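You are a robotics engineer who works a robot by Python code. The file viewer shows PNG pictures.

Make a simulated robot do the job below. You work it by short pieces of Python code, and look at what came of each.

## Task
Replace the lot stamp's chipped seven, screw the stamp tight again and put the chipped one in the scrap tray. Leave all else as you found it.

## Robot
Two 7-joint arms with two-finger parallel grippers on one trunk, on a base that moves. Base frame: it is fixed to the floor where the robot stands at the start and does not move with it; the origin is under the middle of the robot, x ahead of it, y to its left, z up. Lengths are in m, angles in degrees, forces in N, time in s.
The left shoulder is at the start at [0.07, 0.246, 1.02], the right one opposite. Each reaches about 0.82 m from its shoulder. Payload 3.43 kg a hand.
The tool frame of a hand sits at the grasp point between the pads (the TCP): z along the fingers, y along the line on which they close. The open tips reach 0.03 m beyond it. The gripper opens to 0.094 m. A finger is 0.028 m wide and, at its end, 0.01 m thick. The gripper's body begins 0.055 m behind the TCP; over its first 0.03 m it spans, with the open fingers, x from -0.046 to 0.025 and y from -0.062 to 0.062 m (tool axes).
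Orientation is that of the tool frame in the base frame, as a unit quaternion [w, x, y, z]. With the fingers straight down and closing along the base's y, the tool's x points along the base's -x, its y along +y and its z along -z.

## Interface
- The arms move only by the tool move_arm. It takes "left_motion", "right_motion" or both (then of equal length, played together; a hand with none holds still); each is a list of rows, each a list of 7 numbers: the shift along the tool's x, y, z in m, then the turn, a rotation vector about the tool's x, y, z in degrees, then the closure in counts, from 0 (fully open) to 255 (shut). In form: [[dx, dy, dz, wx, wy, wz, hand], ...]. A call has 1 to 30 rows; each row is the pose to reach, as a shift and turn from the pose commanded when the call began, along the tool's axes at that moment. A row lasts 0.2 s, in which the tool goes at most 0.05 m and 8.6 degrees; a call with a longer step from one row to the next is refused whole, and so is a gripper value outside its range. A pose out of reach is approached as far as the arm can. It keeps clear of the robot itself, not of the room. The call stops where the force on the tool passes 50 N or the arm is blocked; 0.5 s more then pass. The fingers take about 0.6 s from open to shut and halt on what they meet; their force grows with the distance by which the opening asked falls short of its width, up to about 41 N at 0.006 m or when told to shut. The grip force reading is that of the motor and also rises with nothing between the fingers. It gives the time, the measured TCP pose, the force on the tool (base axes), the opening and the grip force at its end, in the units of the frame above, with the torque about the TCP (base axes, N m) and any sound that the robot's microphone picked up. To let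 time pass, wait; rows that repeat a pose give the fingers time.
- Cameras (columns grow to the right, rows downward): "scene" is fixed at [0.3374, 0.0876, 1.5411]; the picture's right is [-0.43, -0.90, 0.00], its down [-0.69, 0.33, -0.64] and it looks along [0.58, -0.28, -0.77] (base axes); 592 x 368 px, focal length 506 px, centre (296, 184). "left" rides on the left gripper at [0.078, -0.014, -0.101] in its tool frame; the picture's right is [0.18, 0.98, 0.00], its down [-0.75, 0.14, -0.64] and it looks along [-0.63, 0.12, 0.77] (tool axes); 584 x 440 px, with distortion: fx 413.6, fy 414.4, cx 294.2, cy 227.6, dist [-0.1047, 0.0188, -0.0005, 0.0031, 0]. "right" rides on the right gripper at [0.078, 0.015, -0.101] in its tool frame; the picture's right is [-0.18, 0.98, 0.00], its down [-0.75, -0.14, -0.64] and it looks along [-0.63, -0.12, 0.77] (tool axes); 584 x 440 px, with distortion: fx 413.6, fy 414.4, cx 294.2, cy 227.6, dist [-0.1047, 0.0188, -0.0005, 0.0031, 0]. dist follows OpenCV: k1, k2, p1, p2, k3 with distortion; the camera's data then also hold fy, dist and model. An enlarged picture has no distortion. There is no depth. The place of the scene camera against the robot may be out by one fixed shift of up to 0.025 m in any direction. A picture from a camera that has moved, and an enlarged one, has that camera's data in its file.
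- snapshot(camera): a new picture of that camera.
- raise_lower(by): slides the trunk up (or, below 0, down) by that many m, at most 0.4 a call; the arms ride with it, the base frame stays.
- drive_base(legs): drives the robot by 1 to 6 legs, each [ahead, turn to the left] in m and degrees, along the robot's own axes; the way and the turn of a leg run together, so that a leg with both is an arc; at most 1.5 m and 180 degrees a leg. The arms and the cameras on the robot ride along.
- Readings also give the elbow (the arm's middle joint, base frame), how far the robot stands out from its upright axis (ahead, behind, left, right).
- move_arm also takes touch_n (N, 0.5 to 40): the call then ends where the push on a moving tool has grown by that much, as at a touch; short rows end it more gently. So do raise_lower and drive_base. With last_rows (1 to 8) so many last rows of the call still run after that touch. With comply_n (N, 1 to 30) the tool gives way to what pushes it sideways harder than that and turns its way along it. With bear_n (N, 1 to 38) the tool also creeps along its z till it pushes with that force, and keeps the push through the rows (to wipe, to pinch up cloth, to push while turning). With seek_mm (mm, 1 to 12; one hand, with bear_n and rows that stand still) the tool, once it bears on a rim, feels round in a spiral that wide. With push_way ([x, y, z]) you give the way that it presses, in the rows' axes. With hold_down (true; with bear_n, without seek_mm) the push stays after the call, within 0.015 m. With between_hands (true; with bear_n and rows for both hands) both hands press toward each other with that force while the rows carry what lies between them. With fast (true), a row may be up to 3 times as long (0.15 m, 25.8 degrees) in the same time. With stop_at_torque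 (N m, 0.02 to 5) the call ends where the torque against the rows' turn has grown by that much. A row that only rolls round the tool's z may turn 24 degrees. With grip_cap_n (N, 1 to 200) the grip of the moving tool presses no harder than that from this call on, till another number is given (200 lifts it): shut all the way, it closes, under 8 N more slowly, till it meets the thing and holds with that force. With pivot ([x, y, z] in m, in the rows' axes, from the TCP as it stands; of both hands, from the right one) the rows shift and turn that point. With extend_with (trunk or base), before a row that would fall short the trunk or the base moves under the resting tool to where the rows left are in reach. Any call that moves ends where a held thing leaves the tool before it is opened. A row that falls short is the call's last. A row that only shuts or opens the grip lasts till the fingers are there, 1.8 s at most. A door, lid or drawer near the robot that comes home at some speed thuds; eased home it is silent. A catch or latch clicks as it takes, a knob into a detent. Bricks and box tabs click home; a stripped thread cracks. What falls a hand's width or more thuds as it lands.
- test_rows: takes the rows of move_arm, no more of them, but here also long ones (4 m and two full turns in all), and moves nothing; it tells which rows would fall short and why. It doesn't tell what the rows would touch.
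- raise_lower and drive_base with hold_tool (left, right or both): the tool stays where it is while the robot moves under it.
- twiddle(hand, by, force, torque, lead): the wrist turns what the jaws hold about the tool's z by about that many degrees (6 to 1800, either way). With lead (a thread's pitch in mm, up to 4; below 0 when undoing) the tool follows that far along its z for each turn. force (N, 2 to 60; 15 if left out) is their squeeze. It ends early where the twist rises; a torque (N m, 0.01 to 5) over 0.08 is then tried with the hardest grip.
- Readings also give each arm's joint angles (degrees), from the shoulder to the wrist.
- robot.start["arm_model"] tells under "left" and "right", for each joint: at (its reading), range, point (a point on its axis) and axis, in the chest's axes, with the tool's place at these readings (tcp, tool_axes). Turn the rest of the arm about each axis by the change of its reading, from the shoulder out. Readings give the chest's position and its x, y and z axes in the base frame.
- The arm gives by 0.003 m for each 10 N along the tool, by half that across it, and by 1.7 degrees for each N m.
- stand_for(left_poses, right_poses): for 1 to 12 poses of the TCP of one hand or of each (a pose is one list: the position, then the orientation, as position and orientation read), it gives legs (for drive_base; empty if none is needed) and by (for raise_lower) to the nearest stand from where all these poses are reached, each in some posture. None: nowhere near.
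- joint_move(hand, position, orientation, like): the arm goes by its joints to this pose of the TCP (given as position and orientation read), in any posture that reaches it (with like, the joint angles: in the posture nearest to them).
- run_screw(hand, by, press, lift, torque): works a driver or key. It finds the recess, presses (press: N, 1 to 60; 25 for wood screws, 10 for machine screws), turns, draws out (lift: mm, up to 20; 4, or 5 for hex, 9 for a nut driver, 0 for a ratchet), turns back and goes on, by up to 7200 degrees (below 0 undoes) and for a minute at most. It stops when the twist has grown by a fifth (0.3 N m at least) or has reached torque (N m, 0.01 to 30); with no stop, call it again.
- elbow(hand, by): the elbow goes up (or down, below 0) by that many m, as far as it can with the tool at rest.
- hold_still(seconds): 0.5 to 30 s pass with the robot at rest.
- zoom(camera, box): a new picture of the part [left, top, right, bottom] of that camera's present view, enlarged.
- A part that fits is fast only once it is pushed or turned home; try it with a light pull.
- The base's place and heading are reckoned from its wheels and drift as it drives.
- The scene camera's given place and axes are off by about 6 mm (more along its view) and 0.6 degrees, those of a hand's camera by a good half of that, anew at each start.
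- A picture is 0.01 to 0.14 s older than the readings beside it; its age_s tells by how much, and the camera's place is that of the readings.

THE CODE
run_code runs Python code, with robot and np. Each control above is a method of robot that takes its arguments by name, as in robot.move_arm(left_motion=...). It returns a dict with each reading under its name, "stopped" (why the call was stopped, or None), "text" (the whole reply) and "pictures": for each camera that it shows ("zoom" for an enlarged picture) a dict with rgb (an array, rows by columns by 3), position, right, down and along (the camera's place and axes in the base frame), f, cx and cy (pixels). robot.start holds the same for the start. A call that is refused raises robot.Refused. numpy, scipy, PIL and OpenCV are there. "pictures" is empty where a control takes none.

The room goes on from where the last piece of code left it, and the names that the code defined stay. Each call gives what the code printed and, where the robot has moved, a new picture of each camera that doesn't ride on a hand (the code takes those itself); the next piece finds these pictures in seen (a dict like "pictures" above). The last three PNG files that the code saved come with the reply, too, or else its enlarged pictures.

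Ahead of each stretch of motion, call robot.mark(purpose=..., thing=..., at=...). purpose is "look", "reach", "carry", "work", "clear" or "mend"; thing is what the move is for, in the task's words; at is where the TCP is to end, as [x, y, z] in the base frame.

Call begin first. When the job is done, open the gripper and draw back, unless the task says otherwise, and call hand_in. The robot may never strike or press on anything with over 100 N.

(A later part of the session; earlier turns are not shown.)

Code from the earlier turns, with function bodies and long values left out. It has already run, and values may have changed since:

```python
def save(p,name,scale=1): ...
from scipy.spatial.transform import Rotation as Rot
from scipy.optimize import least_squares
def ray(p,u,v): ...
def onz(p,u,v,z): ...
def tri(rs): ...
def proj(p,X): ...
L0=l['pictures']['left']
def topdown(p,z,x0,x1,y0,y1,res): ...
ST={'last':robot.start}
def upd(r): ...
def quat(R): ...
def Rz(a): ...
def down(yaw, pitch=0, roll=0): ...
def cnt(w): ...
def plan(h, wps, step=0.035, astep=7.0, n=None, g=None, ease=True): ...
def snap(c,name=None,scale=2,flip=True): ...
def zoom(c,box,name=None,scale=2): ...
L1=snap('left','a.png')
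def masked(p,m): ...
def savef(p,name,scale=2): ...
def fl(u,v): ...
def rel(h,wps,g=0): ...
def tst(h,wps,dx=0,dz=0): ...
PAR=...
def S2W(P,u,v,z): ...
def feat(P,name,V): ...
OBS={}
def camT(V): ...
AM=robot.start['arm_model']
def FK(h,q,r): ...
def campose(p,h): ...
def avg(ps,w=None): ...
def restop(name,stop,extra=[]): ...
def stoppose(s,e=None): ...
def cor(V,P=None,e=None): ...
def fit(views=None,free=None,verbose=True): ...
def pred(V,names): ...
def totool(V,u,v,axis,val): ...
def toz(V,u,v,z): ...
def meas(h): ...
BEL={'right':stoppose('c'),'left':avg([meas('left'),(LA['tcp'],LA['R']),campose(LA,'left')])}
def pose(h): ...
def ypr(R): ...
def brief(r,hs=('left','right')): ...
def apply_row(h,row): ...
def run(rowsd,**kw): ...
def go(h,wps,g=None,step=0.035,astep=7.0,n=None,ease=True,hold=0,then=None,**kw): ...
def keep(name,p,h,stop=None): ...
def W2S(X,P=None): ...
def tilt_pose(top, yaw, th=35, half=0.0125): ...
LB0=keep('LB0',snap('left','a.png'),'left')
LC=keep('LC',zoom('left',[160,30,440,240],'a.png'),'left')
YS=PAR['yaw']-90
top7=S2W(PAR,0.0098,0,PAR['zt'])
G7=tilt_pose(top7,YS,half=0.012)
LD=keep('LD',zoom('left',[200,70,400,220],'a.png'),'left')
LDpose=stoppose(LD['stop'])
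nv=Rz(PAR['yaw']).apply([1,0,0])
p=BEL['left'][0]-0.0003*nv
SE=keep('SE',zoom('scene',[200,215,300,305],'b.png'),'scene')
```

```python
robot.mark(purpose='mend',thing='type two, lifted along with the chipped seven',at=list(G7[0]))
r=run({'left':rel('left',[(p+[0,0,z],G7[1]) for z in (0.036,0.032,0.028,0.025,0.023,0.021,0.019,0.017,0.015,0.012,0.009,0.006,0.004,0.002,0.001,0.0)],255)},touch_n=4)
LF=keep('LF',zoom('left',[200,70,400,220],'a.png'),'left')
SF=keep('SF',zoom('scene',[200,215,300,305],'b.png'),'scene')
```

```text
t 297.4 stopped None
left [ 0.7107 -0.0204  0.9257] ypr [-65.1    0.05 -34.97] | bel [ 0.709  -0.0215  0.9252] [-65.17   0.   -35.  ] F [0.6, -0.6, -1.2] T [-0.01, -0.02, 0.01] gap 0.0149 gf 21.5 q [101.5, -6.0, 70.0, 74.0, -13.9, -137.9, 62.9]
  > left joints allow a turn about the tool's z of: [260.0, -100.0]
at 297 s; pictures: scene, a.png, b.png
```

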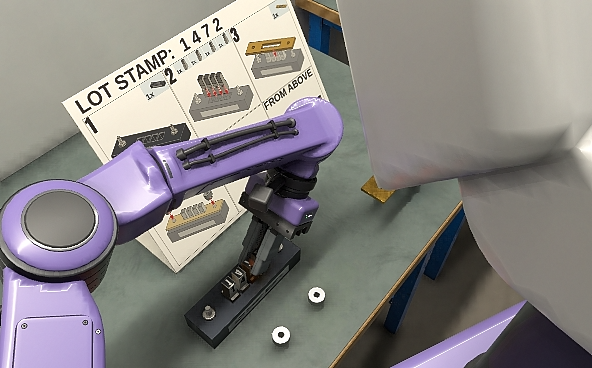

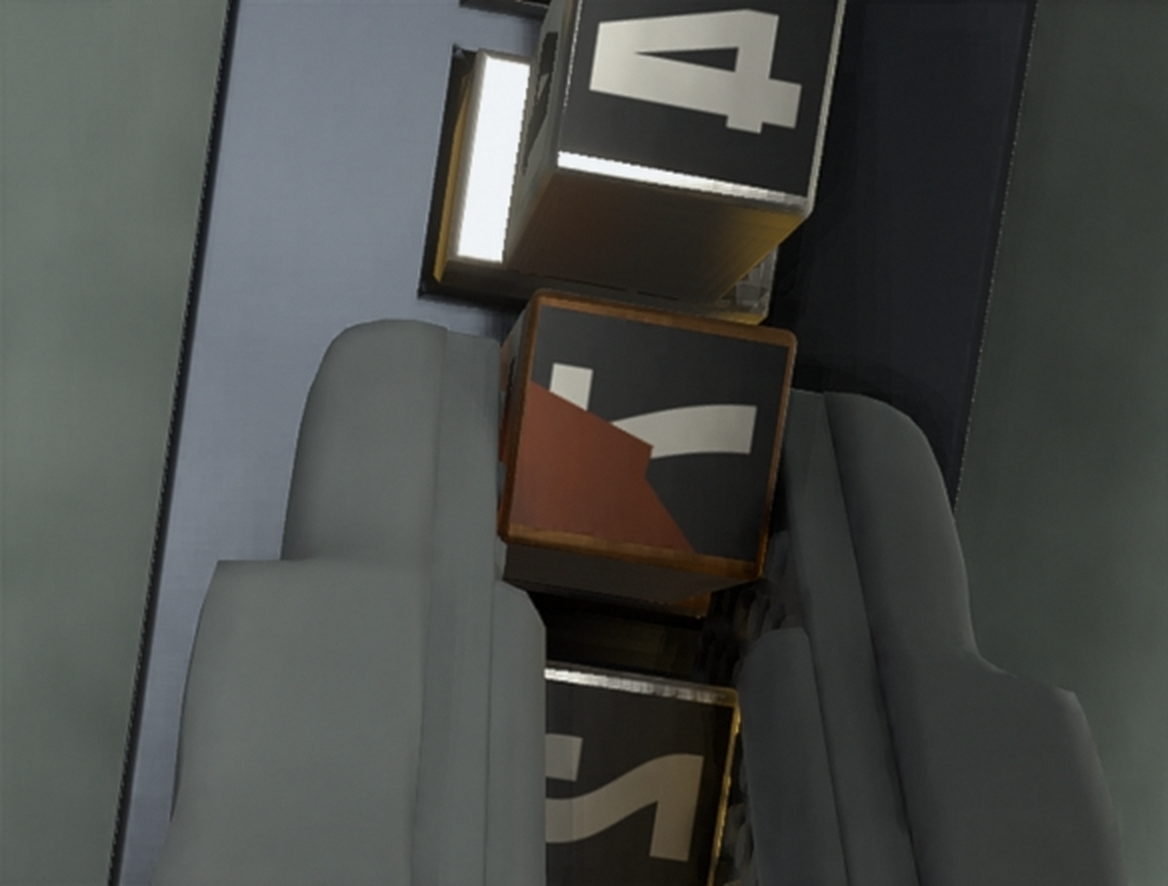

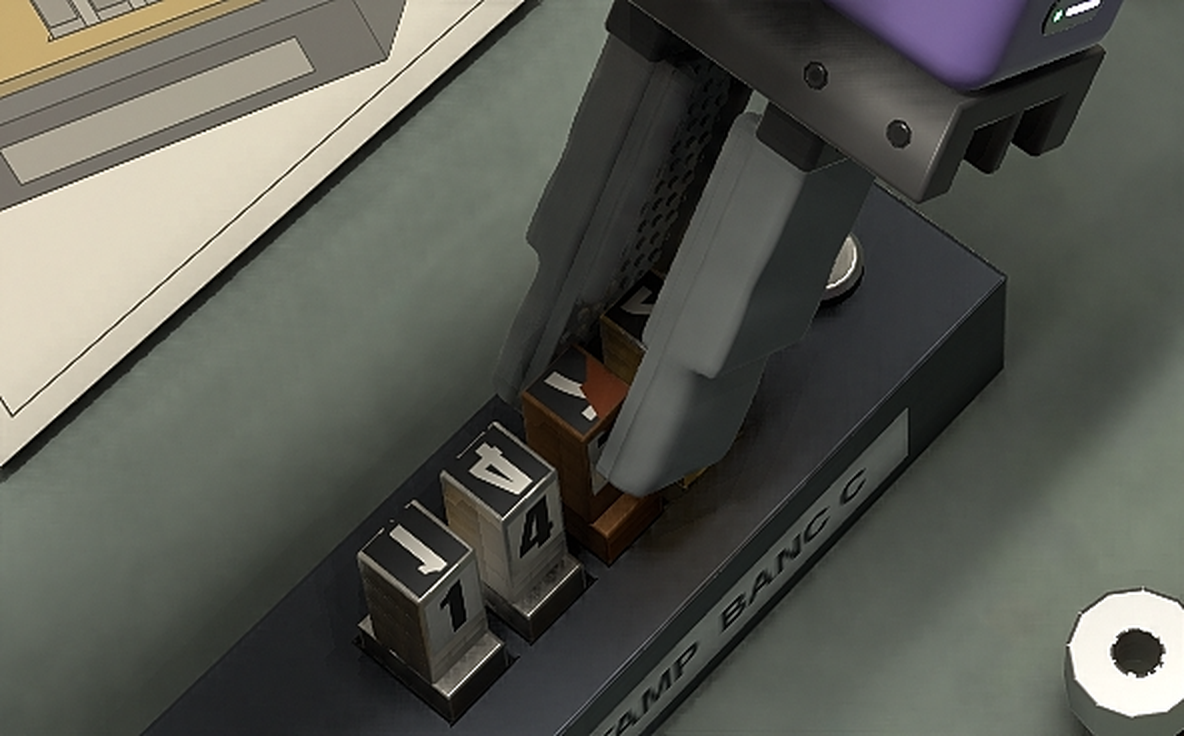

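```python
o=cnt(0.023)
r=run({'left':[[0,0,0,0,0,0,o],[0,0,-0.003,0,0,0,o],[0,0,-0.003,0,0,0,255]]},grip_cap_n=20)
G7b=BEL['left']
LG=keep('LG',zoom('left',[200,70,400,220],'c.png'),'left')
p=BEL['left'][0].copy()
robot.mark(purpose='carry',thing='chipped seven',at=[0.585,0.17,0.93])
r=run({'left':rel('left',[(p+[0,0,z],G7[1]) for z in (0.002,0.005,0.008)],255)},touch_n=10)
LH=keep('LH',zoom('left',[200,70,400,220],'a.png'),'left')
SH=keep('SH',zoom('scene',[200,215,300,305],'b.png'),'scene')
```

```text
t 299.5 stopped None
left [ 0.7107 -0.0212  0.9276] ypr [-65.1   -0.14 -35.27] | bel [ 0.7097 -0.023   0.9277] [-65.17   0.   -35.  ] F [-2.0, 0.6, -0.9] T [0.0, 0.07, -0.01] gap 0.0149 gf 17.6 q [101.9, -6.4, 69.8, 73.4, -13.0, -138.2, 62.7]
  > left joints allow a turn about the tool's z of: [260.0, -100.0]
t 300.5 stopped None
left [ 0.7101 -0.0215  0.9361] ypr [-64.97  -0.04 -35.17] | bel [ 0.7097 -0.023   0.9357] [-65.17   0.   -35.  ] F [-1.3, 0.4, -2.6] T [-0.03, 0.05, -0.03] gap 0.0149 gf 16.9 q [103.4, -6.1, 70.3, 73.7, -10.9, -139.7, 63.7]
  > left joints allow a turn about the tool's z of: [260.0, -100.0]
at 300 s; pictures: scene, c.png, a.png, b.png
```

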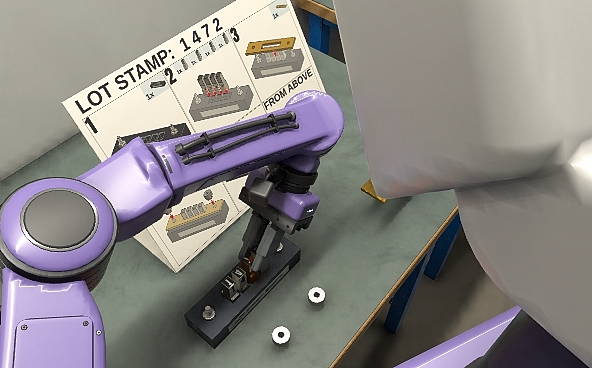

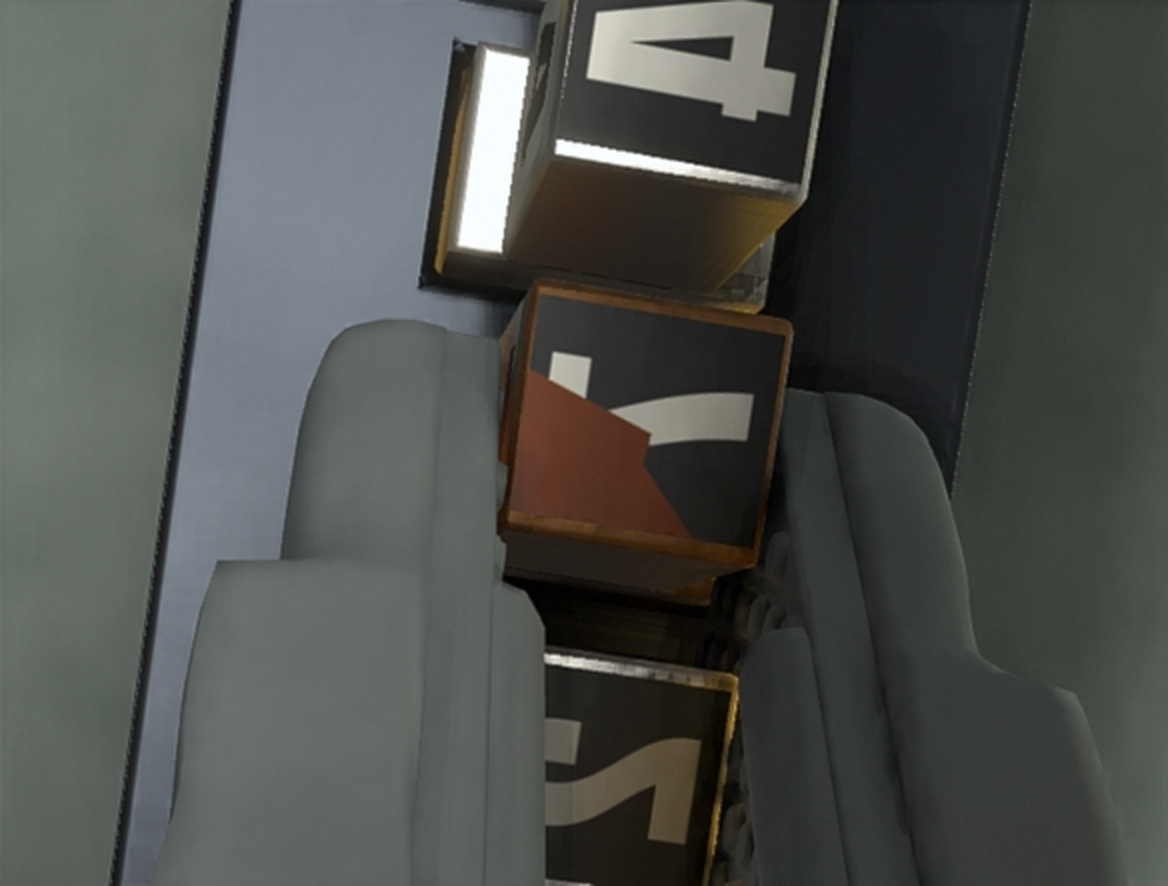

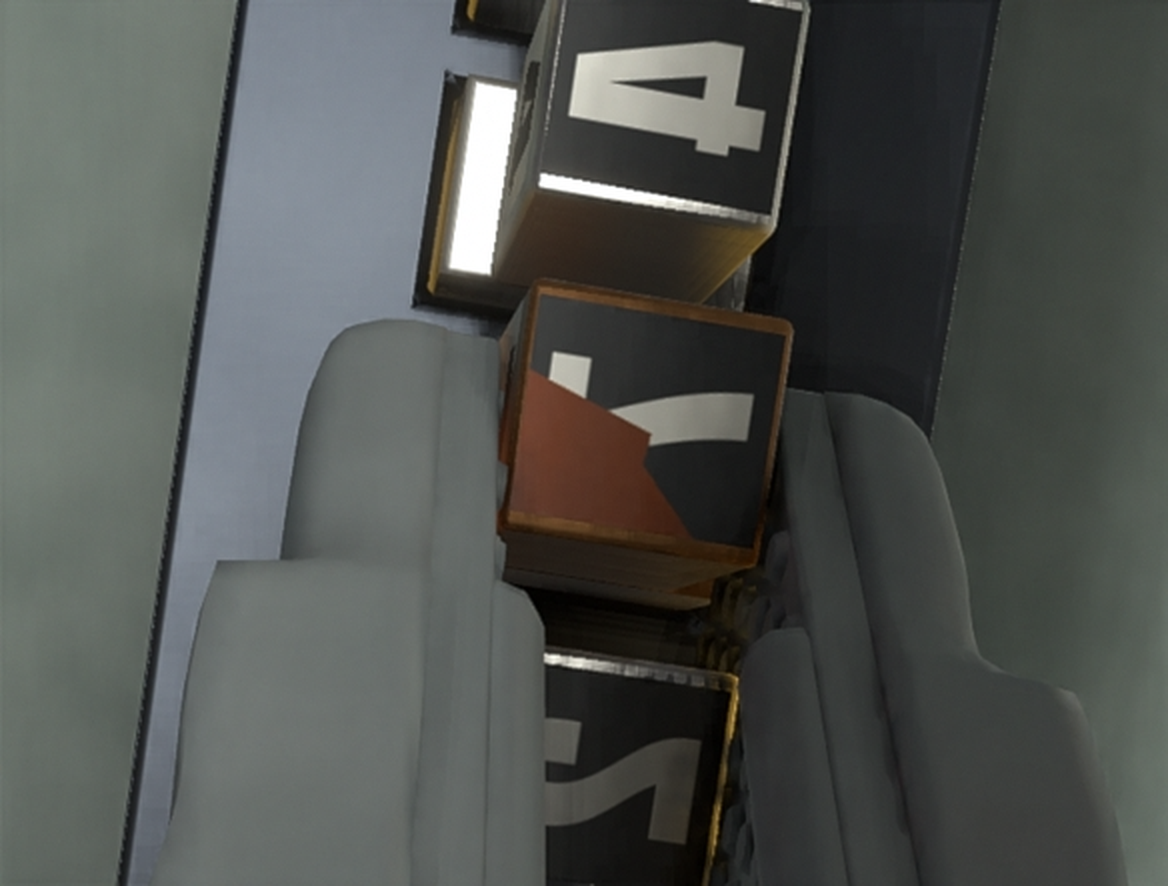

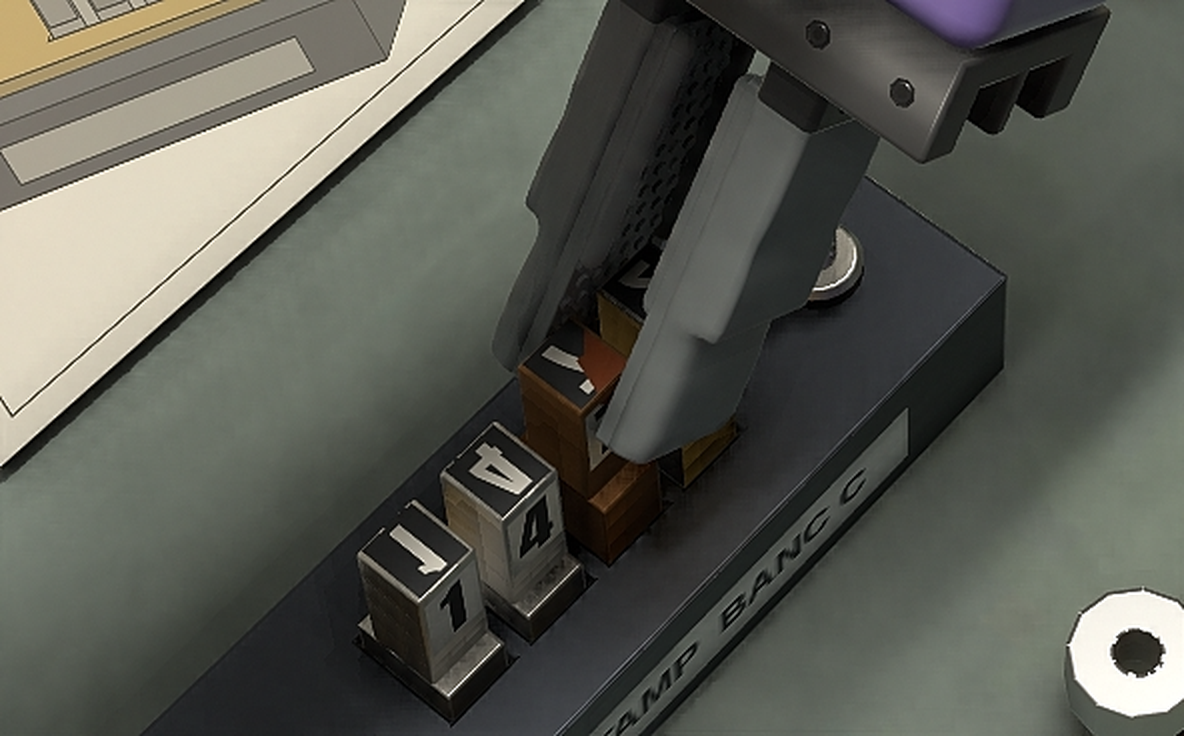

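```python
def tilt_pose(top,yaw,th=35,half=0.0112):
    t=np.radians(th);d=2*half/(np.tan(t)+1/np.tan(t));ua=half-d*np.tan(t)
    R=down(yaw,-th);ah=Rz(yaw).apply([1,0,0])
    apex=np.array(top)+ua*ah-[0,0,d]
    return apex-R.apply([-0.014,0,0.030]),R
top7=S2W(PAR,0.0098,0,PAR['zt']);G7=tilt_pose(top7,YS)
print('finger corners u,v,z',[W2S(G7[0]+G7[1].apply([x,0,z])) for x,z in ((-.014,.03),(.014,.03),(-.014,0.0))])
Ti=lambda X:G7[1].inv().apply(X-G7[0])
print('neighbour edges in tool',Ti(S2W(PAR,-0.003,0,PAR['zt'])),Ti(S2W(PAR,0.0227,0,PAR['zt'])),'top',Ti(top7))
OBS['LH']=dict(t4_FR=(537,188),t4_BR=(777,232),t4_BL=(811,3))
fit(['LH'],[]);q=stoppose(LH['stop']);print(q[0],ypr(q[1]),BEL['left'][0])
robot.mark(purpose='mend',thing='type two, lifted along with the chipped seven',at=list(G7[0]))
o=cnt(0.024)
rows=rel('left',[(p+[0,0,z],G7[1]) for z in (0.004,0.001,0.0)],255)
rows+=[rows[-1][:6]+[o]]
# BEL is offset from the picture-based pose by this much
off=BEL['left'][0]-q[0]
tg=G7[0]+off
rows+=rel('left',[(p+(tg-p)*s,G7[1]) for s in (0.3,0.7,1.0)],o)
r=run({'left':rows});BEL['left']=(G7[0],G7[1])
LI=keep('LI',zoom('left',[200,90,400,240],'a.png'),'left')
SI=keep('SI',zoom('scene',[200,215,300,305],'b.png'),'scene')
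print(pred(LI,['t4_FR','t4_BR','t7_FL','t7_BL','t7_FR','t7_BR','t2_FL','t2_BL','fin_FL','fin_FR','fin_BR']))
```

```text
finger corners u,v,z [array([ 0.0136, -0.    ,  0.9099]), array([-0.0093,  0.    ,  0.9259]), array([0.0308, 0.    , 0.9345])]
neighbour edges in tool [ 0.0057 -0.      0.0309] [-0.0154  0.      0.0162] top [-0.0048 -0.      0.0236]

LH rms 0.89 []
{'l300.5': [-0.6, 1.8, -0.6, -0.1, 0.0, -0.0]}
[ 0.7094 -0.0211  0.9356] [-65.09  -0.04 -35.07] [ 0.7097 -0.023   0.9357]
t 302.9 stopped None
left [ 0.7036 -0.0082  0.9439] ypr [-65.12   0.11 -34.88] | bel [ 0.7035 -0.01    0.9426] [-65.17   0.   -35.  ] F [0.4, -0.7, -0.9] T [-0.04, 0.01, 0.03] gap 0.0236 gf 0.1 q [105.4, -3.0, 70.2, 78.9, -11.1, -137.9, 63.8]
  > left joints allow a turn about the tool's z of: [260.0, -110.0]
{'t4_FR': [497.5, 324.1], 't4_BR': [723.2, 361.4], 't7_FL': [481.7, 432.3], 't7_BL': [706.7, 468.2], 't7_FR': [450.7, 643.6], 't7_BR': [674.5, 676.9], 't2_FL': [435.1, 749.5], 't2_BL': [658.3, 781.5], 'fin_FL': [424.1, 208.8], 'fin_FR': [842.0, 279.6], 'fin_BR': [734.5, 651.4]}
at 303 s; pictures: scene, a.png, b.png
```

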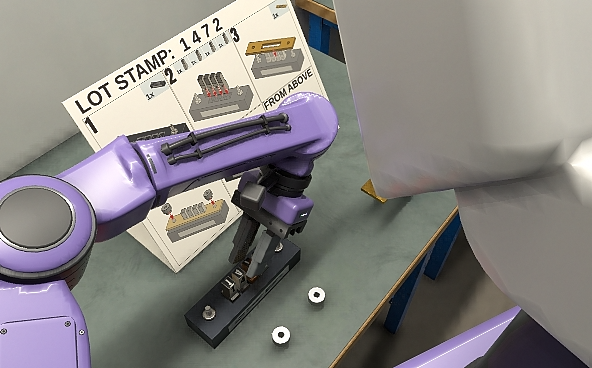

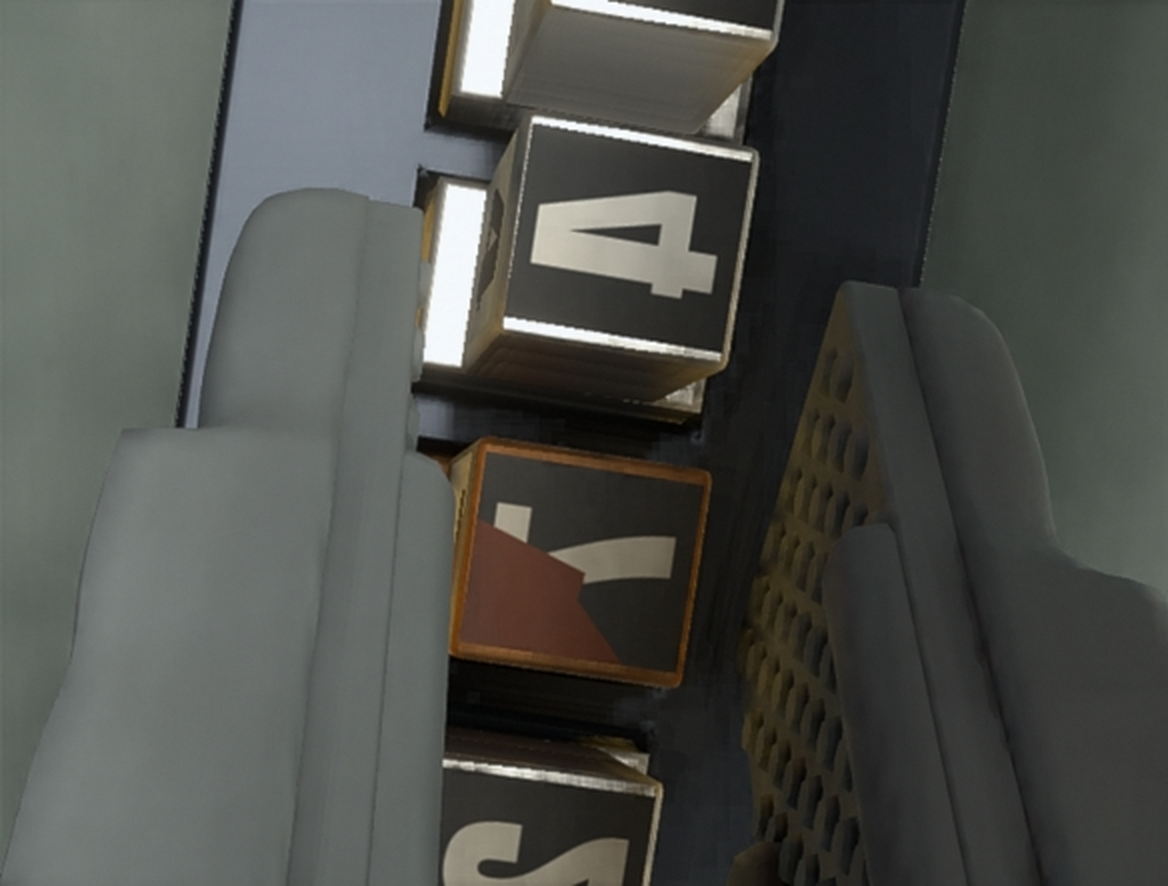

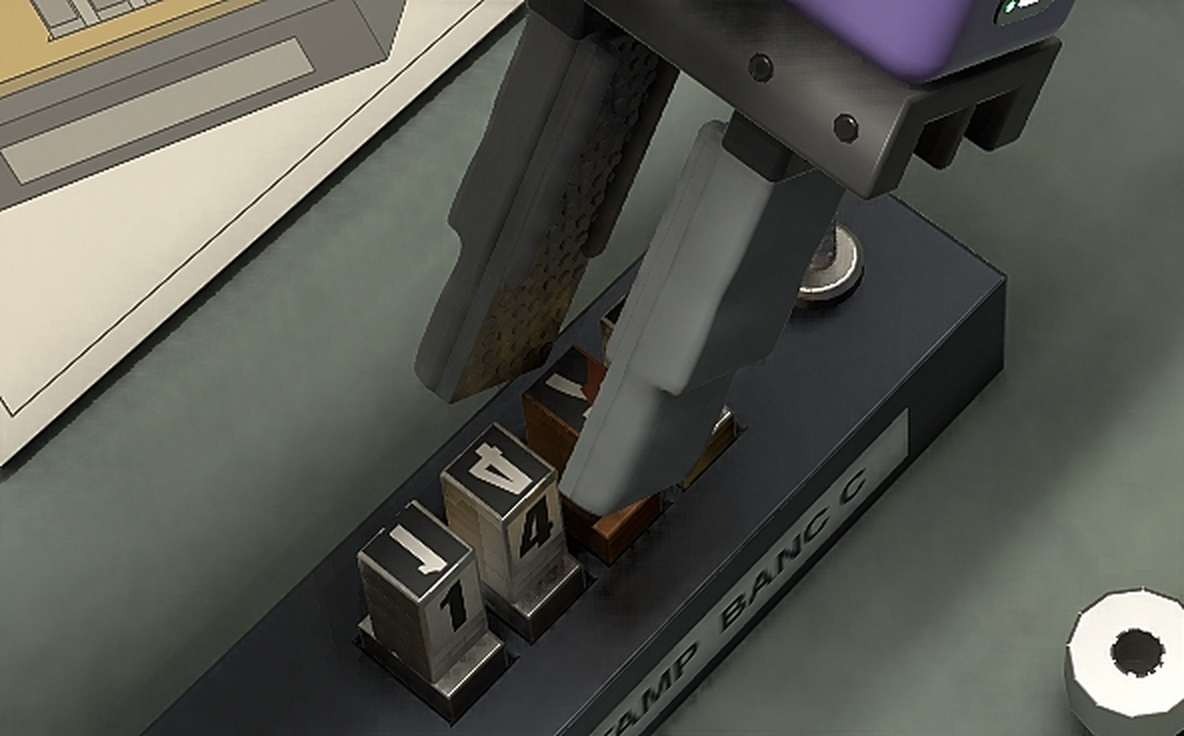

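```python
OBS['LI']=dict(t4_FL=(531,113),t4_BL=(760,150),t4_FR=(501,329),t4_BR=(726,367),t1_BR=(777,40),t7_FL=(482,435),t7_BL=(712,471),t7_FR=(451,655),t7_BR=(680,689),t2_BL=(663,783),fin_FL=(422,209),fin_FR=(843,280))
fit(['LI'],[]);q=stoppose(LI['stop']);print(q[0],ypr(q[1]),G7[0])
Ti=lambda X:q[1].inv().apply(X-q[0])
e4,e2=Ti(S2W(PAR,-0.003,0,PAR['zt'])),Ti(S2W(PAR,0.0227,0,PAR['zt']));print(e4,e2)
BEL['left']=q
if e4[2]>0.0305 and e2[0]<-0.015:
    r=run({'left':[[0,0,0,0,0,0,255]]},grip_cap_n=20)
    p=BEL['left'][0].copy();R7=BEL['left'][1];G7real=BEL['left']
    LJ=keep('LJ',zoom('left',[200,90,400,240]),'left')
    robot.mark(purpose='carry',thing='chipped seven',at=[0.585,0.17,0.93])
    r=run({'left':rel('left',[(p+[0,0,z],R7) for z in (0.002,0.006,0.011,0.015)],255)},touch_n=10)
    LK=keep('LK',zoom('left',[200,90,400,240],'a.png'),'left')
    SK=keep('SK',zoom('scene',[200,215,300,305],'b.png'),'scene')
```

```text
LI rms 2.29 [('t7_FR', [2.0, -4.4]), ('t7_BR', [-1.5, -5.4]), ('t2_BL', [-0.6, 6.0])]
{'l302.9': [-0.4, 0.4, -1.7, -0.1, 0.1, -0.8]}
[ 0.7029 -0.0082  0.9418] [-65.22   0.04 -34.9 ] [ 0.7031 -0.008   0.9425]
[0.0062 0.0003 0.0304] [-0.0149  0.0003  0.0157]
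at 303 s; pictures: none, as the robot has not moved
```

```python
rows=rel('left',[(G7[0]+[0,0,0.0004],G7[1])],o);rows+=[rows[0][:6]+[255]]
r=run({'left':rows},grip_cap_n=20)
p=BEL['left'][0].copy();R7=BEL['left'][1];G7real=BEL['left']
LJ=keep('LJ',zoom('left',[200,90,400,240],'c.png'),'left')
robot.mark(purpose='carry',thing='chipped seven',at=[0.585,0.17,0.93])
r=run({'left':rel('left',[(p+[0,0,z],R7) for z in (0.002,0.006,0.011,0.015)],255)},touch_n=10)
LK=keep('LK',zoom('left',[200,90,400,240],'a.png'),'left')
SK=keep('SK',zoom('scene',[200,215,300,305],'b.png'),'scene')
```

```text
t 303.8 stopped None
left [ 0.7046 -0.0092  0.9435] ypr [-65.1    0.05 -34.97] | bel [ 0.7031 -0.008   0.9429] [-65.17  -0.   -35.  ] F [1.5, 0.0, 0.6] T [0.02, -0.02, 0.01] gap 0.0147 gf 21.0 q [105.6, -3.1, 70.1, 78.8, -10.9, -137.9, 63.7]
  > left joints allow a turn about the tool's z of: [260.0, -110.0]
t 305.2 stopped None
left [ 0.7036 -0.0077  0.9605] ypr [-65.1    0.05 -34.97] | bel [ 0.7031 -0.008   0.9579] [-65.17  -0.   -35.  ] F [0.6, 0.2, -1.8] T [-0.01, 0.0, -0.01] gap 0.0146 gf 20.6 q [107.6, -2.9, 70.5, 79.0, -7.9, -139.7, 64.7]
  > left joints allow a turn about the tool's z of: [260.0, -100.0]
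at 305 s; pictures: scene, c.png, a.png, b.png
```

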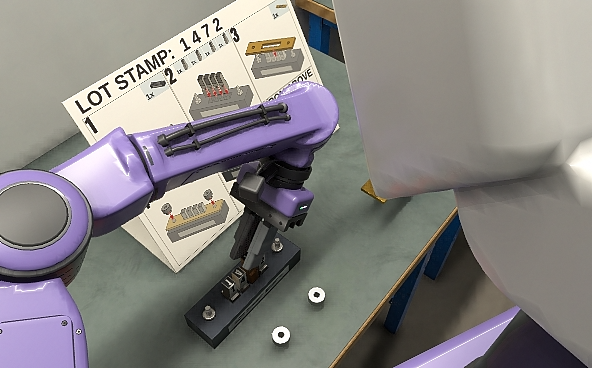

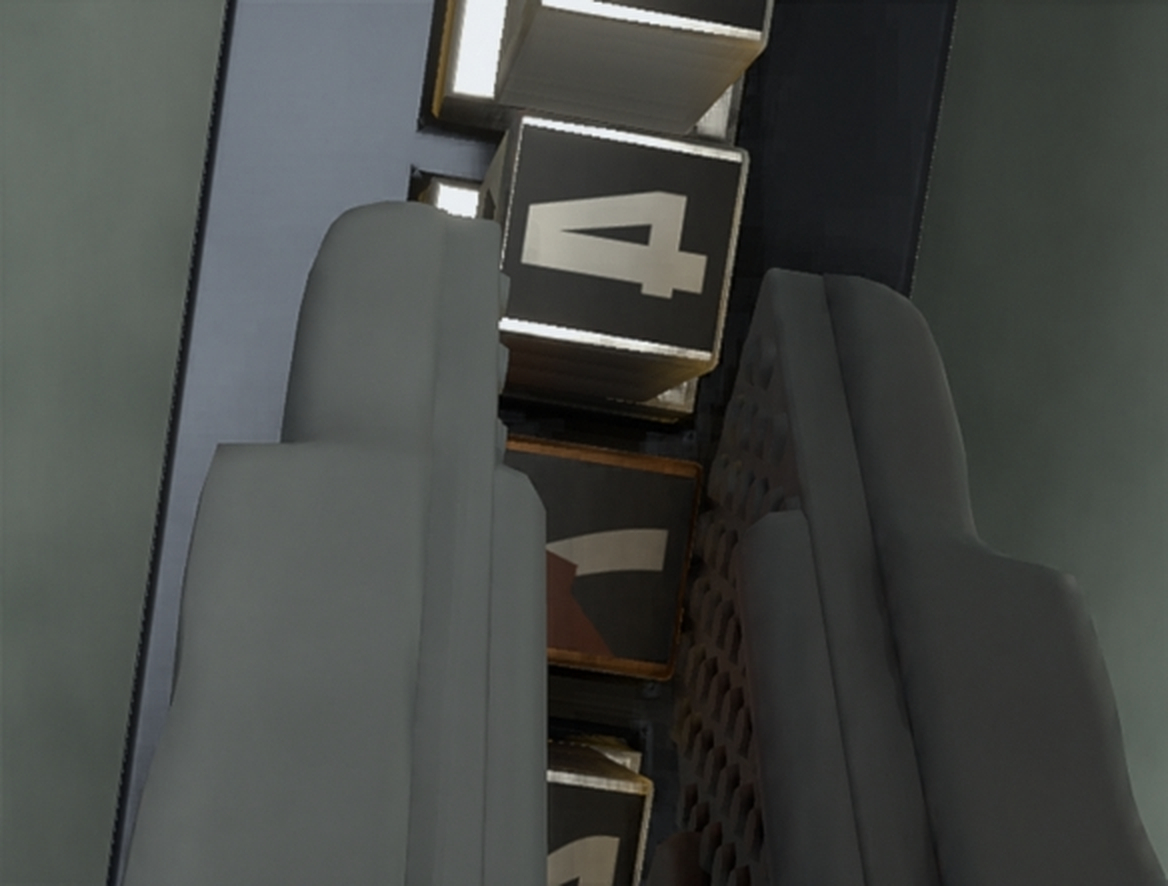

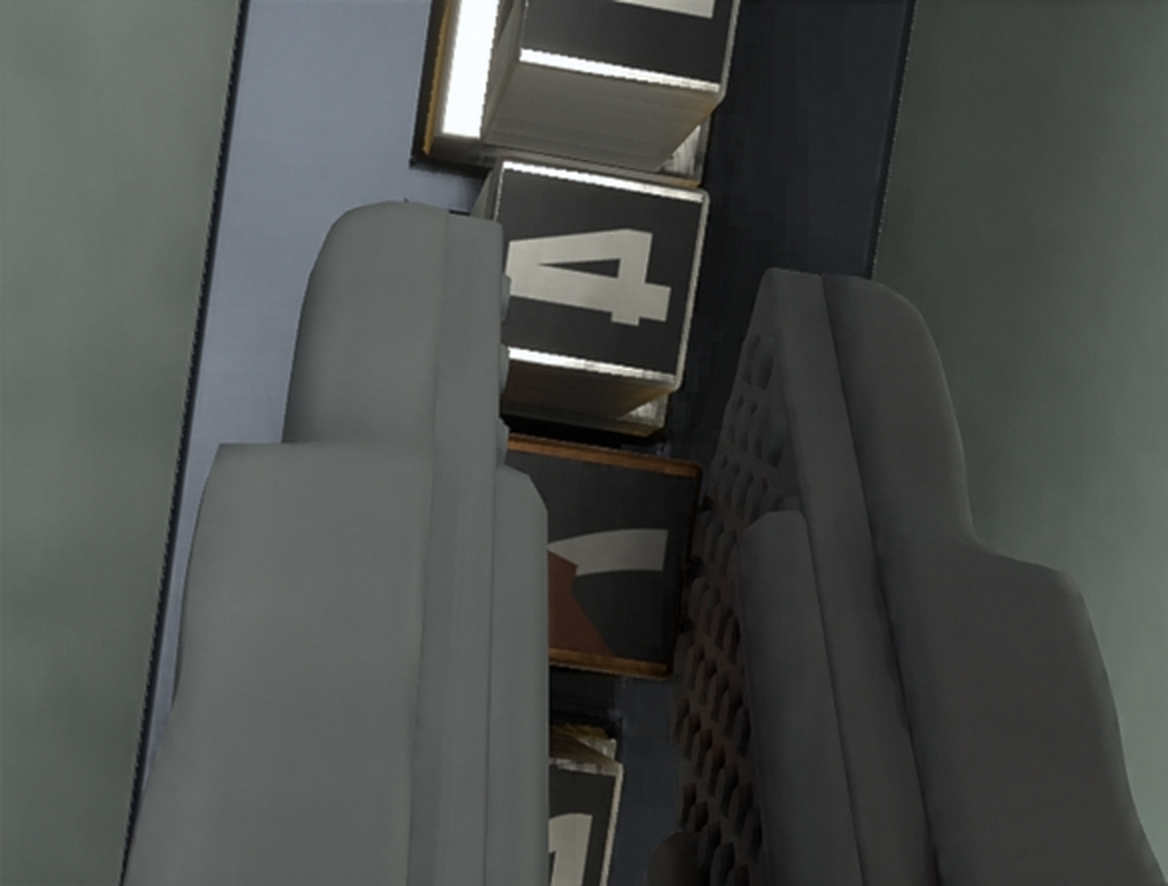

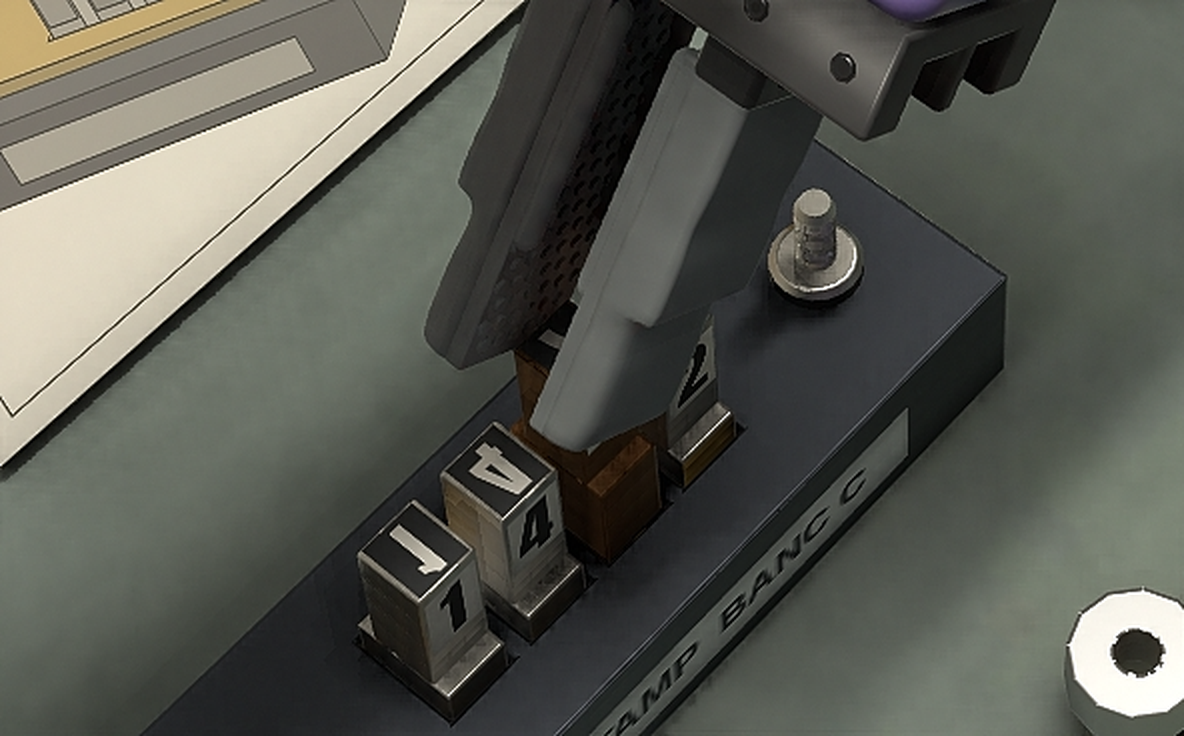

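```python
V=cor(SE)
X,e=tri([ray(V,604.5/2,490.5/2),(S2W(PAR,0.0033,-0.0107,0.9),np.array([0,0,1.]))]);print(X,e,'type length',PAR['zt']+0.04-X[2])
def c0(p):
    q=dict(p);pp,R=campose(p,'left');q['position']=p['position']+R.apply([PAR['left'+k] for k in 'xyz']);return q
br,e1=tri([ray(c0(L0),245,155),ray(c0(L1),93/2,264/2)]);bl,e2=tri([ray(c0(L0),472,108),ray(c0(L1),410/2,321/2)]);print(br,bl,e1,e2)
zr=(br[2]+bl[2])/2
fr=onz(c0(L1),66/2,20/2,zr);fl_=onz(c0(L1),440/2,88/2,zr);print(fr,fl_,toz(LB0,872,48,zr))
TC=(br+bl+fr+fl_)/4;print(TC)
inh=R7.inv().apply(top7-G7real[0]);print(inh)
for foot,yw in (([0.575,0.19],-65),([0.585,0.18],-55),([0.57,0.2],-45)):
    Rt=down(yw,-35);Pt=np.array([*foot,0.853+0.056])-Rt.apply(inh)
    print(Pt,robot.test_rows(left_motion=rel('left',[(p+[0,0,0.07],R7),(Pt+[0,0,0.06],Rt),(Pt,Rt)]))['text'])
```

```text
[0.6866 0.0019 0.9077] [0.00012325522922462462, 0.00012325522922464178] type length 0.05268056775120311
[0.609  0.1655 0.9004] [0.5583 0.2972 0.8843] [8.14686622955501e-05, 8.146866229589631e-05] [0.001160698223189413, 0.001160698223189482]
[0.5196 0.12   0.8923] [0.4559 0.2503 0.8923] [0.6179 0.162  0.8923]
[0.5357 0.2082 0.8923]
[-0.0051 -0.      0.0239]
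[0.579  0.1813 0.9315] every row is in reach
[0.5905 0.1722 0.9315] every row is in reach
[0.5768 0.1932 0.9315] every row is in reach
at 305 s; pictures: scene
```

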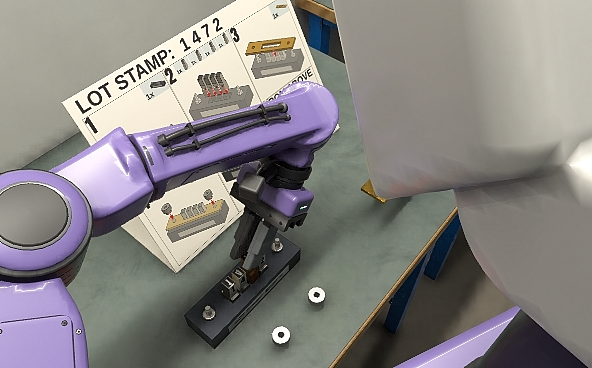

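```python
Rt=down(-65,-35);Pt=np.array([0.556,0.20,0.851+0.0527+0.008])-Rt.apply(inh)
wps=[(p+[0,0,0.04],R7),(p+[0,0,0.07],R7),((p+Pt)/2*[1,1,0]+[0,0,1.02],Rt),(Pt+[0.008,-0.012,0.055],Rt),(Pt,Rt)]
rows=plan('left',wps,step=0.025)
t=robot.test_rows(left_motion=rows)['text'];print(t)
if t.startswith('every'):
    robot.mark(purpose='carry',thing='chipped seven',at=list(Pt-[0,0,0.006]))
    r=run({'left':rows})
    LL=keep('LL',snap('left','a.png'),'left')
```

```text
every row is in reach
t 308.8 stopped None
left [0.5602 0.1907 0.9373] ypr [-64.65  -0.2  -35.15] | bel [0.56   0.1913 0.9342] [-65.   0. -35.] F [-0.6, -0.1, -0.7] T [-0.03, 0.01, 0.01] gap 0.0146 gf 20.4 q [114.3, 39.3, 63.5, 137.2, -24.2, -125.8, 70.8]
  > left joints allow a turn about the tool's z of: [270.0, -180.0]
at 309 s; pictures: scene, a.png
```

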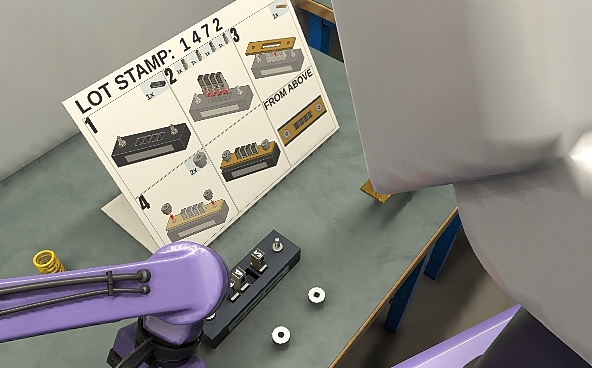

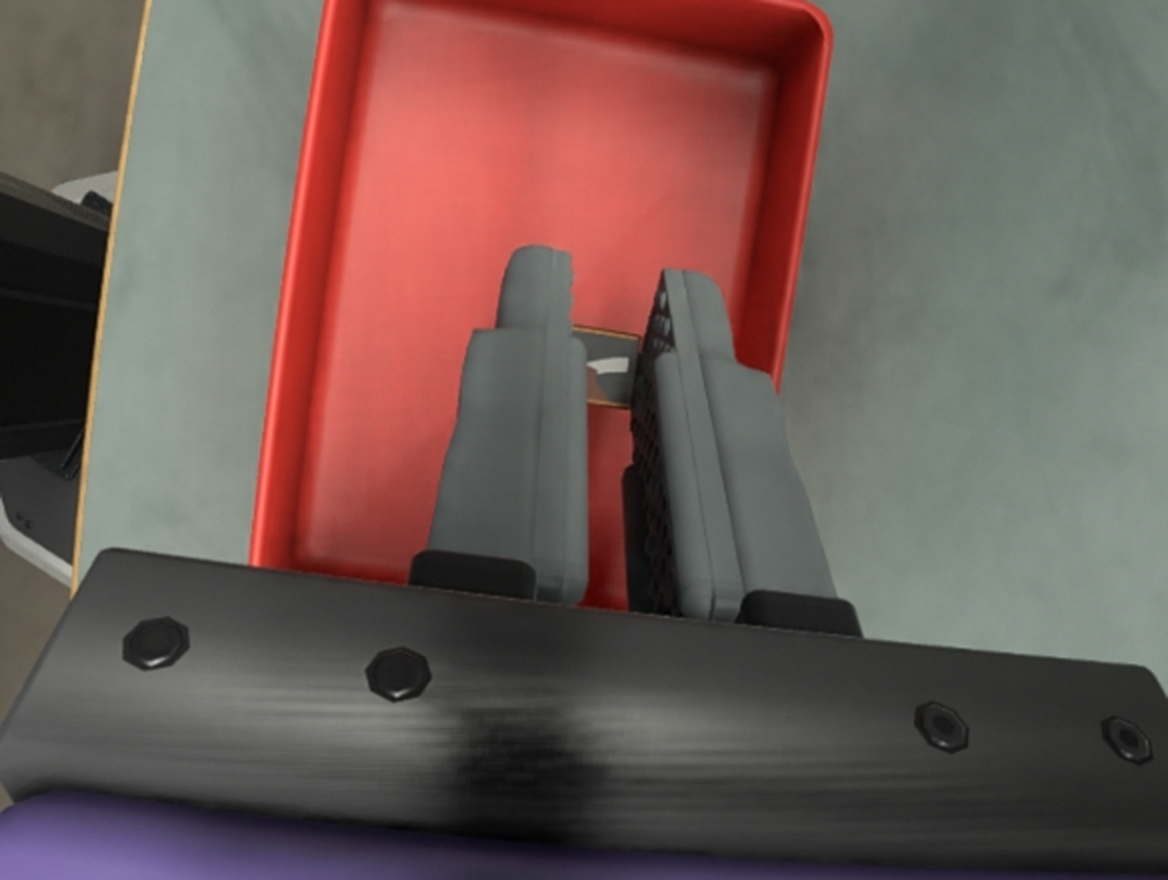

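```python
p=BEL['left'][0].copy()
r=run({'left':rel('left',[(p-[0,0,0.0013*k],Rt) for k in range(1,12)],255)},touch_n=2.5)
print('touch z',meas('left')[0][2])
if r['stopped']:
    BEL['left']=(np.array([p[0],p[1],meas('left')[0][2]-0.0015]),Rt)
    robot.mark(purpose='clear',thing='chipped seven',at=list(BEL['left'][0]+[0,0,0.04]))
    r=run({'left':[[0,0,0,0,0,0,cnt(0.034)]]})
    p=BEL['left'][0].copy()
    GRk=tilt_pose([0.917,0.438,0.919],32-270)
    robot.mark(purpose='reach',thing='spare seven',at=list(GRk[0]))
    wps=[(p+[0.004,0,0.04],Rt),(p+[0.06,0.03,0.09],down(-85,-32)),([0.77,0.33,1.035],down(-160,-28)),(GRk[0]+[-0.02,-0.01,0.075],down(-225,-35)),(GRk[0]+[0,0,0.05],GRk[1])]
    rows=plan('left',wps,step=0.035,astep=8)
    print(len(rows),robot.test_rows(left_motion=rows[:30])['text'])
```

```text
t 310.4 stopped stopped in row 6 (left hand): the force on the tool changed by as much as was asked; the commanded pose now lies on the row's line, as far along as the tool got
left [0.5604 0.1904 0.932 ] ypr [-64.68  -0.11 -35.21] | bel [0.5604 0.1904 0.932 ] [-64.68  -0.11 -35.21] F [-0.2, 0.4, 1.5] T [0.05, 0.01, -0.01] gap 0.0146 gf 19.7 q [113.6, 39.1, 63.1, 136.7, -25.3, -125.4, 70.5]
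  > left joints allow a turn about the tool's z of: [270.0, -180.0]
  > stopped in row 6 (left hand): the force on the tool changed by as much as was asked; the commanded pose now lies on the row's line, as far along as the tool got
touch z 0.932
t 310.9 stopped None
left [0.56   0.1905 0.9318] ypr [-64.68  -0.11 -35.21] | bel [0.56   0.1913 0.9305] [-65.   0. -35.] F [-0.1, -0.6, -0.6] T [0.03, -0.01, -0.03] gap 0.0343 gf 0.1 q [113.6, 39.1, 63.1, 136.8, -25.3, -125.4, 70.5]
  > left_mean force: [-0.06, -0.13, 0.45]
  > right_mean force: [0.24, -0.21, -3.44]
  > left joints allow a turn about the tool's z of: [270.0, -180.0]
27 left hand would fall short: row 23, 24, 25, 26, 27 (row 23: joint 3, 7 at its end (1 is at the shoulder); short by 0.009 m and 4.0 degrees; another posture of the arm reaches the last pose; with extend_with the robot looks for a place from which the rows are in reach)
at 311 s; pictures: scene
```

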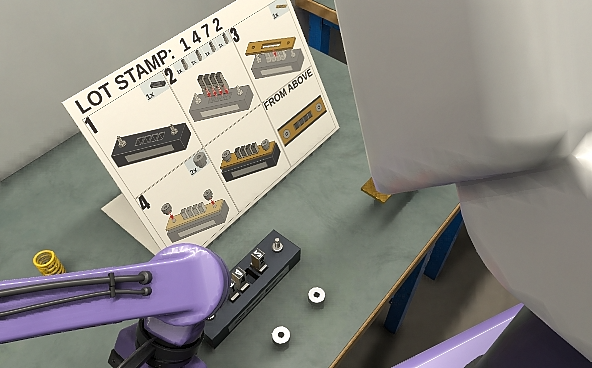

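```python
def FKR(h,q):
    m=AM[h];T=np.eye(4);pts=[]
    for a0,pt,ax,qi in zip(m['at'],m['point'],m['axis'],q):
        ax=np.array(ax)/np.linalg.norm(ax);R=Rot.from_rotvec(ax*np.radians(qi-a0)).as_matrix();M=np.eye(4);M[:3,:3]=R;M[:3,3]=np.array(pt)-R@np.array(pt);pts.append(T[:3,:3]@pt+T[:3,3]);T=T@M
    c=np.array([0.294,-0.001,1.1202])
    return c+T[:3,:3]@np.array(m['tcp'])+T[:3,3],Rot.from_matrix(T[:3,:3]@np.array(m['tool_axes']).T),c+np.array(pts)
def IK(h,p,R,q0,j3=None):
    def f(q):
        pp,RR,_=FKR(h,q);o=list((pp-p)*100)+list((RR*R.inv()).as_rotvec()*20)
        o+=[(q[2]-j3)*0.1] if j3 is not None else list((q-q0)*1e-3)
        return o
    s=least_squares(f,np.array(q0,float));return s.x,s.cost
q0=np.array(ST['last']['left_joint angles'])
for th in (35,25):
  G=tilt_pose([0.917,0.438,0.919],32-270,th=th)
  for j3 in (-30,0,30,60,90,120):
    q,c=IK('left',G[0],G[1],[120,20,j3,50,0,-70,-120],j3);print(th,j3,np.round(q),round(c,4),FKR('left',q)[2][3])
cands={'a':[(p+[0.004,0,0.04],Rt),([0.72,0.3,1.05],down(-150,-25)),(GRk[0]+[0,0,.06],GRk[1]),GRk],
 'b':[(p+[0.004,0,0.04],Rt),([0.72,0.3,1.03],down(-100,-10)),([0.85,0.42,1.02],down(-200,-15)),(GRk[0]+[0,0,.05],GRk[1]),GRk],
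 'c':[(p+[0.004,0,0.04],Rt),([0.68,0.26,1.03],down(-130,-10)),([0.8,0.38,1.02],down(-235,-15)),(GRk[0]+[0,0,.05],GRk[1]),GRk]}
for k,w in cands.items():
    rows=plan('left',w,n=30);print(k,robot.test_rows(left_motion=rows)['text'][:200]);print('  ',robot.test_rows(left_motion=rel('left',w))['text'][:200])
```

```text
35 -30 [ 120.   18.  -30.   59.   82.  -85. -269.] 0.0 [0.6123 0.3484 1.2314]
35 0 [ 125.   37.    0.   59.   37.  -72. -258.] 0.0 [0.5692 0.4203 1.2294]
35 30 [ 120.   53.   30.   59.    2.  -72. -242.] 0.0 [0.5399 0.4661 1.1905]
35 60 [ 105.   61.   60.   59.  -19.  -78. -231.] 0.0 [0.5269 0.4846 1.1493]
35 90 [  87.   63.   90.   59.  -33.  -85. -223.] 0.0 [0.5223 0.4893 1.1127]
35 120 [  69.   61.  120.   59.  -45.  -94. -216.] 0.0 [0.5233 0.4847 1.0759]
25 -30 [ 120.   14.  -30.   59.   71.  -81. -263.] 0.0 [0.6155 0.3316 1.2384]
25 0 [ 126.   33.   -0.   59.   27.  -71. -250.] 0.0 [0.5774 0.4039 1.2385]
25 30 [ 120.   49.   30.   59.   -7.  -74. -233.] 0.0 [0.5511 0.4531 1.2006]
25 60 [ 107.   57.   60.   59.  -27.  -83. -222.] 0.0 [0.5396 0.4742 1.1578]
25 90 [  89.   59.   90.   59.  -41.  -92. -214.] 0.0 [0.5364 0.4797 1.1188]
25 120 [  72.   57.  120.   59.   64. -258.  -91.] 0.0 [0.5389 0.4743 1.0797]
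a left hand would fall short: row 24, 25, 26, 27, 28, 29, 30 (row 24: joint 3, 7 at its end (1 is at the shoulder); short by 0.008 m and 3.0 degrees; another posture of the arm reaches the last pose; wi
   left hand would fall short: row 3, 4 (row 3: joint 3, 7 at its end (1 is at the shoulder); short by 0.064 m and 23.0 degrees; another posture of the arm reaches the last pose; with extend_with the rob
b left hand would fall short: row 25, 26, 27, 28, 29, 30 (row 25: joint 3, 7 at its end (1 is at the shoulder); short by 0.009 m and 5.0 degrees; another posture of the arm reaches the last pose; with e
   left hand would fall short: row 4, 5 (row 4: joint 3, 7 at its end (1 is at the shoulder); short by 0.037 m and 23.0 degrees; another posture of the arm reaches the last pose; with extend_with the rob
c left hand would fall short: row 25, 26, 27, 28, 29, 30 (row 25: joint 3, 7 at its end (1 is at the shoulder); short by 0.013 m and 2.0 degrees; another posture of the arm reaches the last pose; with e
   left hand would fall short: row 4, 5 (row 4: joint 3, 7 at its end (1 is at the shoulder); short by 0.105 m and 24.0 degrees; another posture of the arm reaches the last pose; with extend_with the rob
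at 311 s; pictures: scene
```

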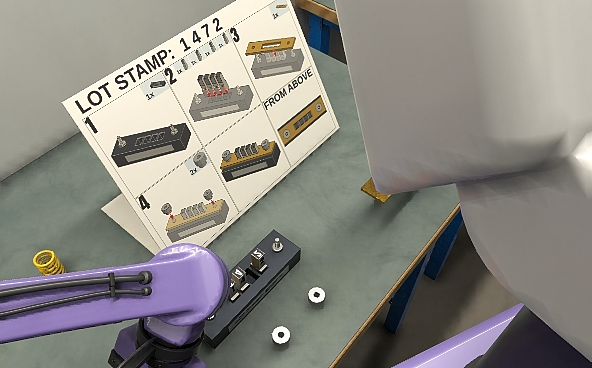

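```python
GRk=tilt_pose([0.917,0.438,0.919],122)
wps=[(p+[0.002,0,0.04],Rt),(p+[0.05,0.03,0.085],down(-45,-33)),([0.75,0.33,1.03],down(30,-28)),(GRk[0]+[-0.025,-0.012,0.075],down(108,-35)),(GRk[0]+[0,0,0.05],GRk[1])]
rows=plan('left',wps,step=0.035,astep=8)
t=robot.test_rows(left_motion=rows[:30])['text'];print(len(rows),t)
t2=robot.test_rows(left_motion=rel('left',wps+[GRk]))['text'];print(t2)
if len(rows)<=30 and t.startswith('every') and t2.startswith('every'):
    robot.mark(purpose='reach',thing='spare seven',at=list(GRk[0]))
    r=run({'left':rows})
    LM0=keep('LM0',snap('left','b.png'),'left')
    LM=keep('LM',zoom('left',[160,30,440,240],'a.png'),'left')
    zoom('scene',[175,222,310,352],'c.png')
```

```text
29 left hand would fall short: row 28 (row 28: the arm is stretched; short by 0.012 m and 322.0 degrees; another posture of the arm reaches the last pose; with extend_with the robot looks for a place from which the rows are in reach)
left hand would fall short: row 5 (row 5: the arm is stretched; short by 0.034 m and 312.0 degrees; another posture of the arm reaches the last pose; with extend_with the robot looks for a place from which the rows are in reach)
at 311 s; pictures: scene
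```

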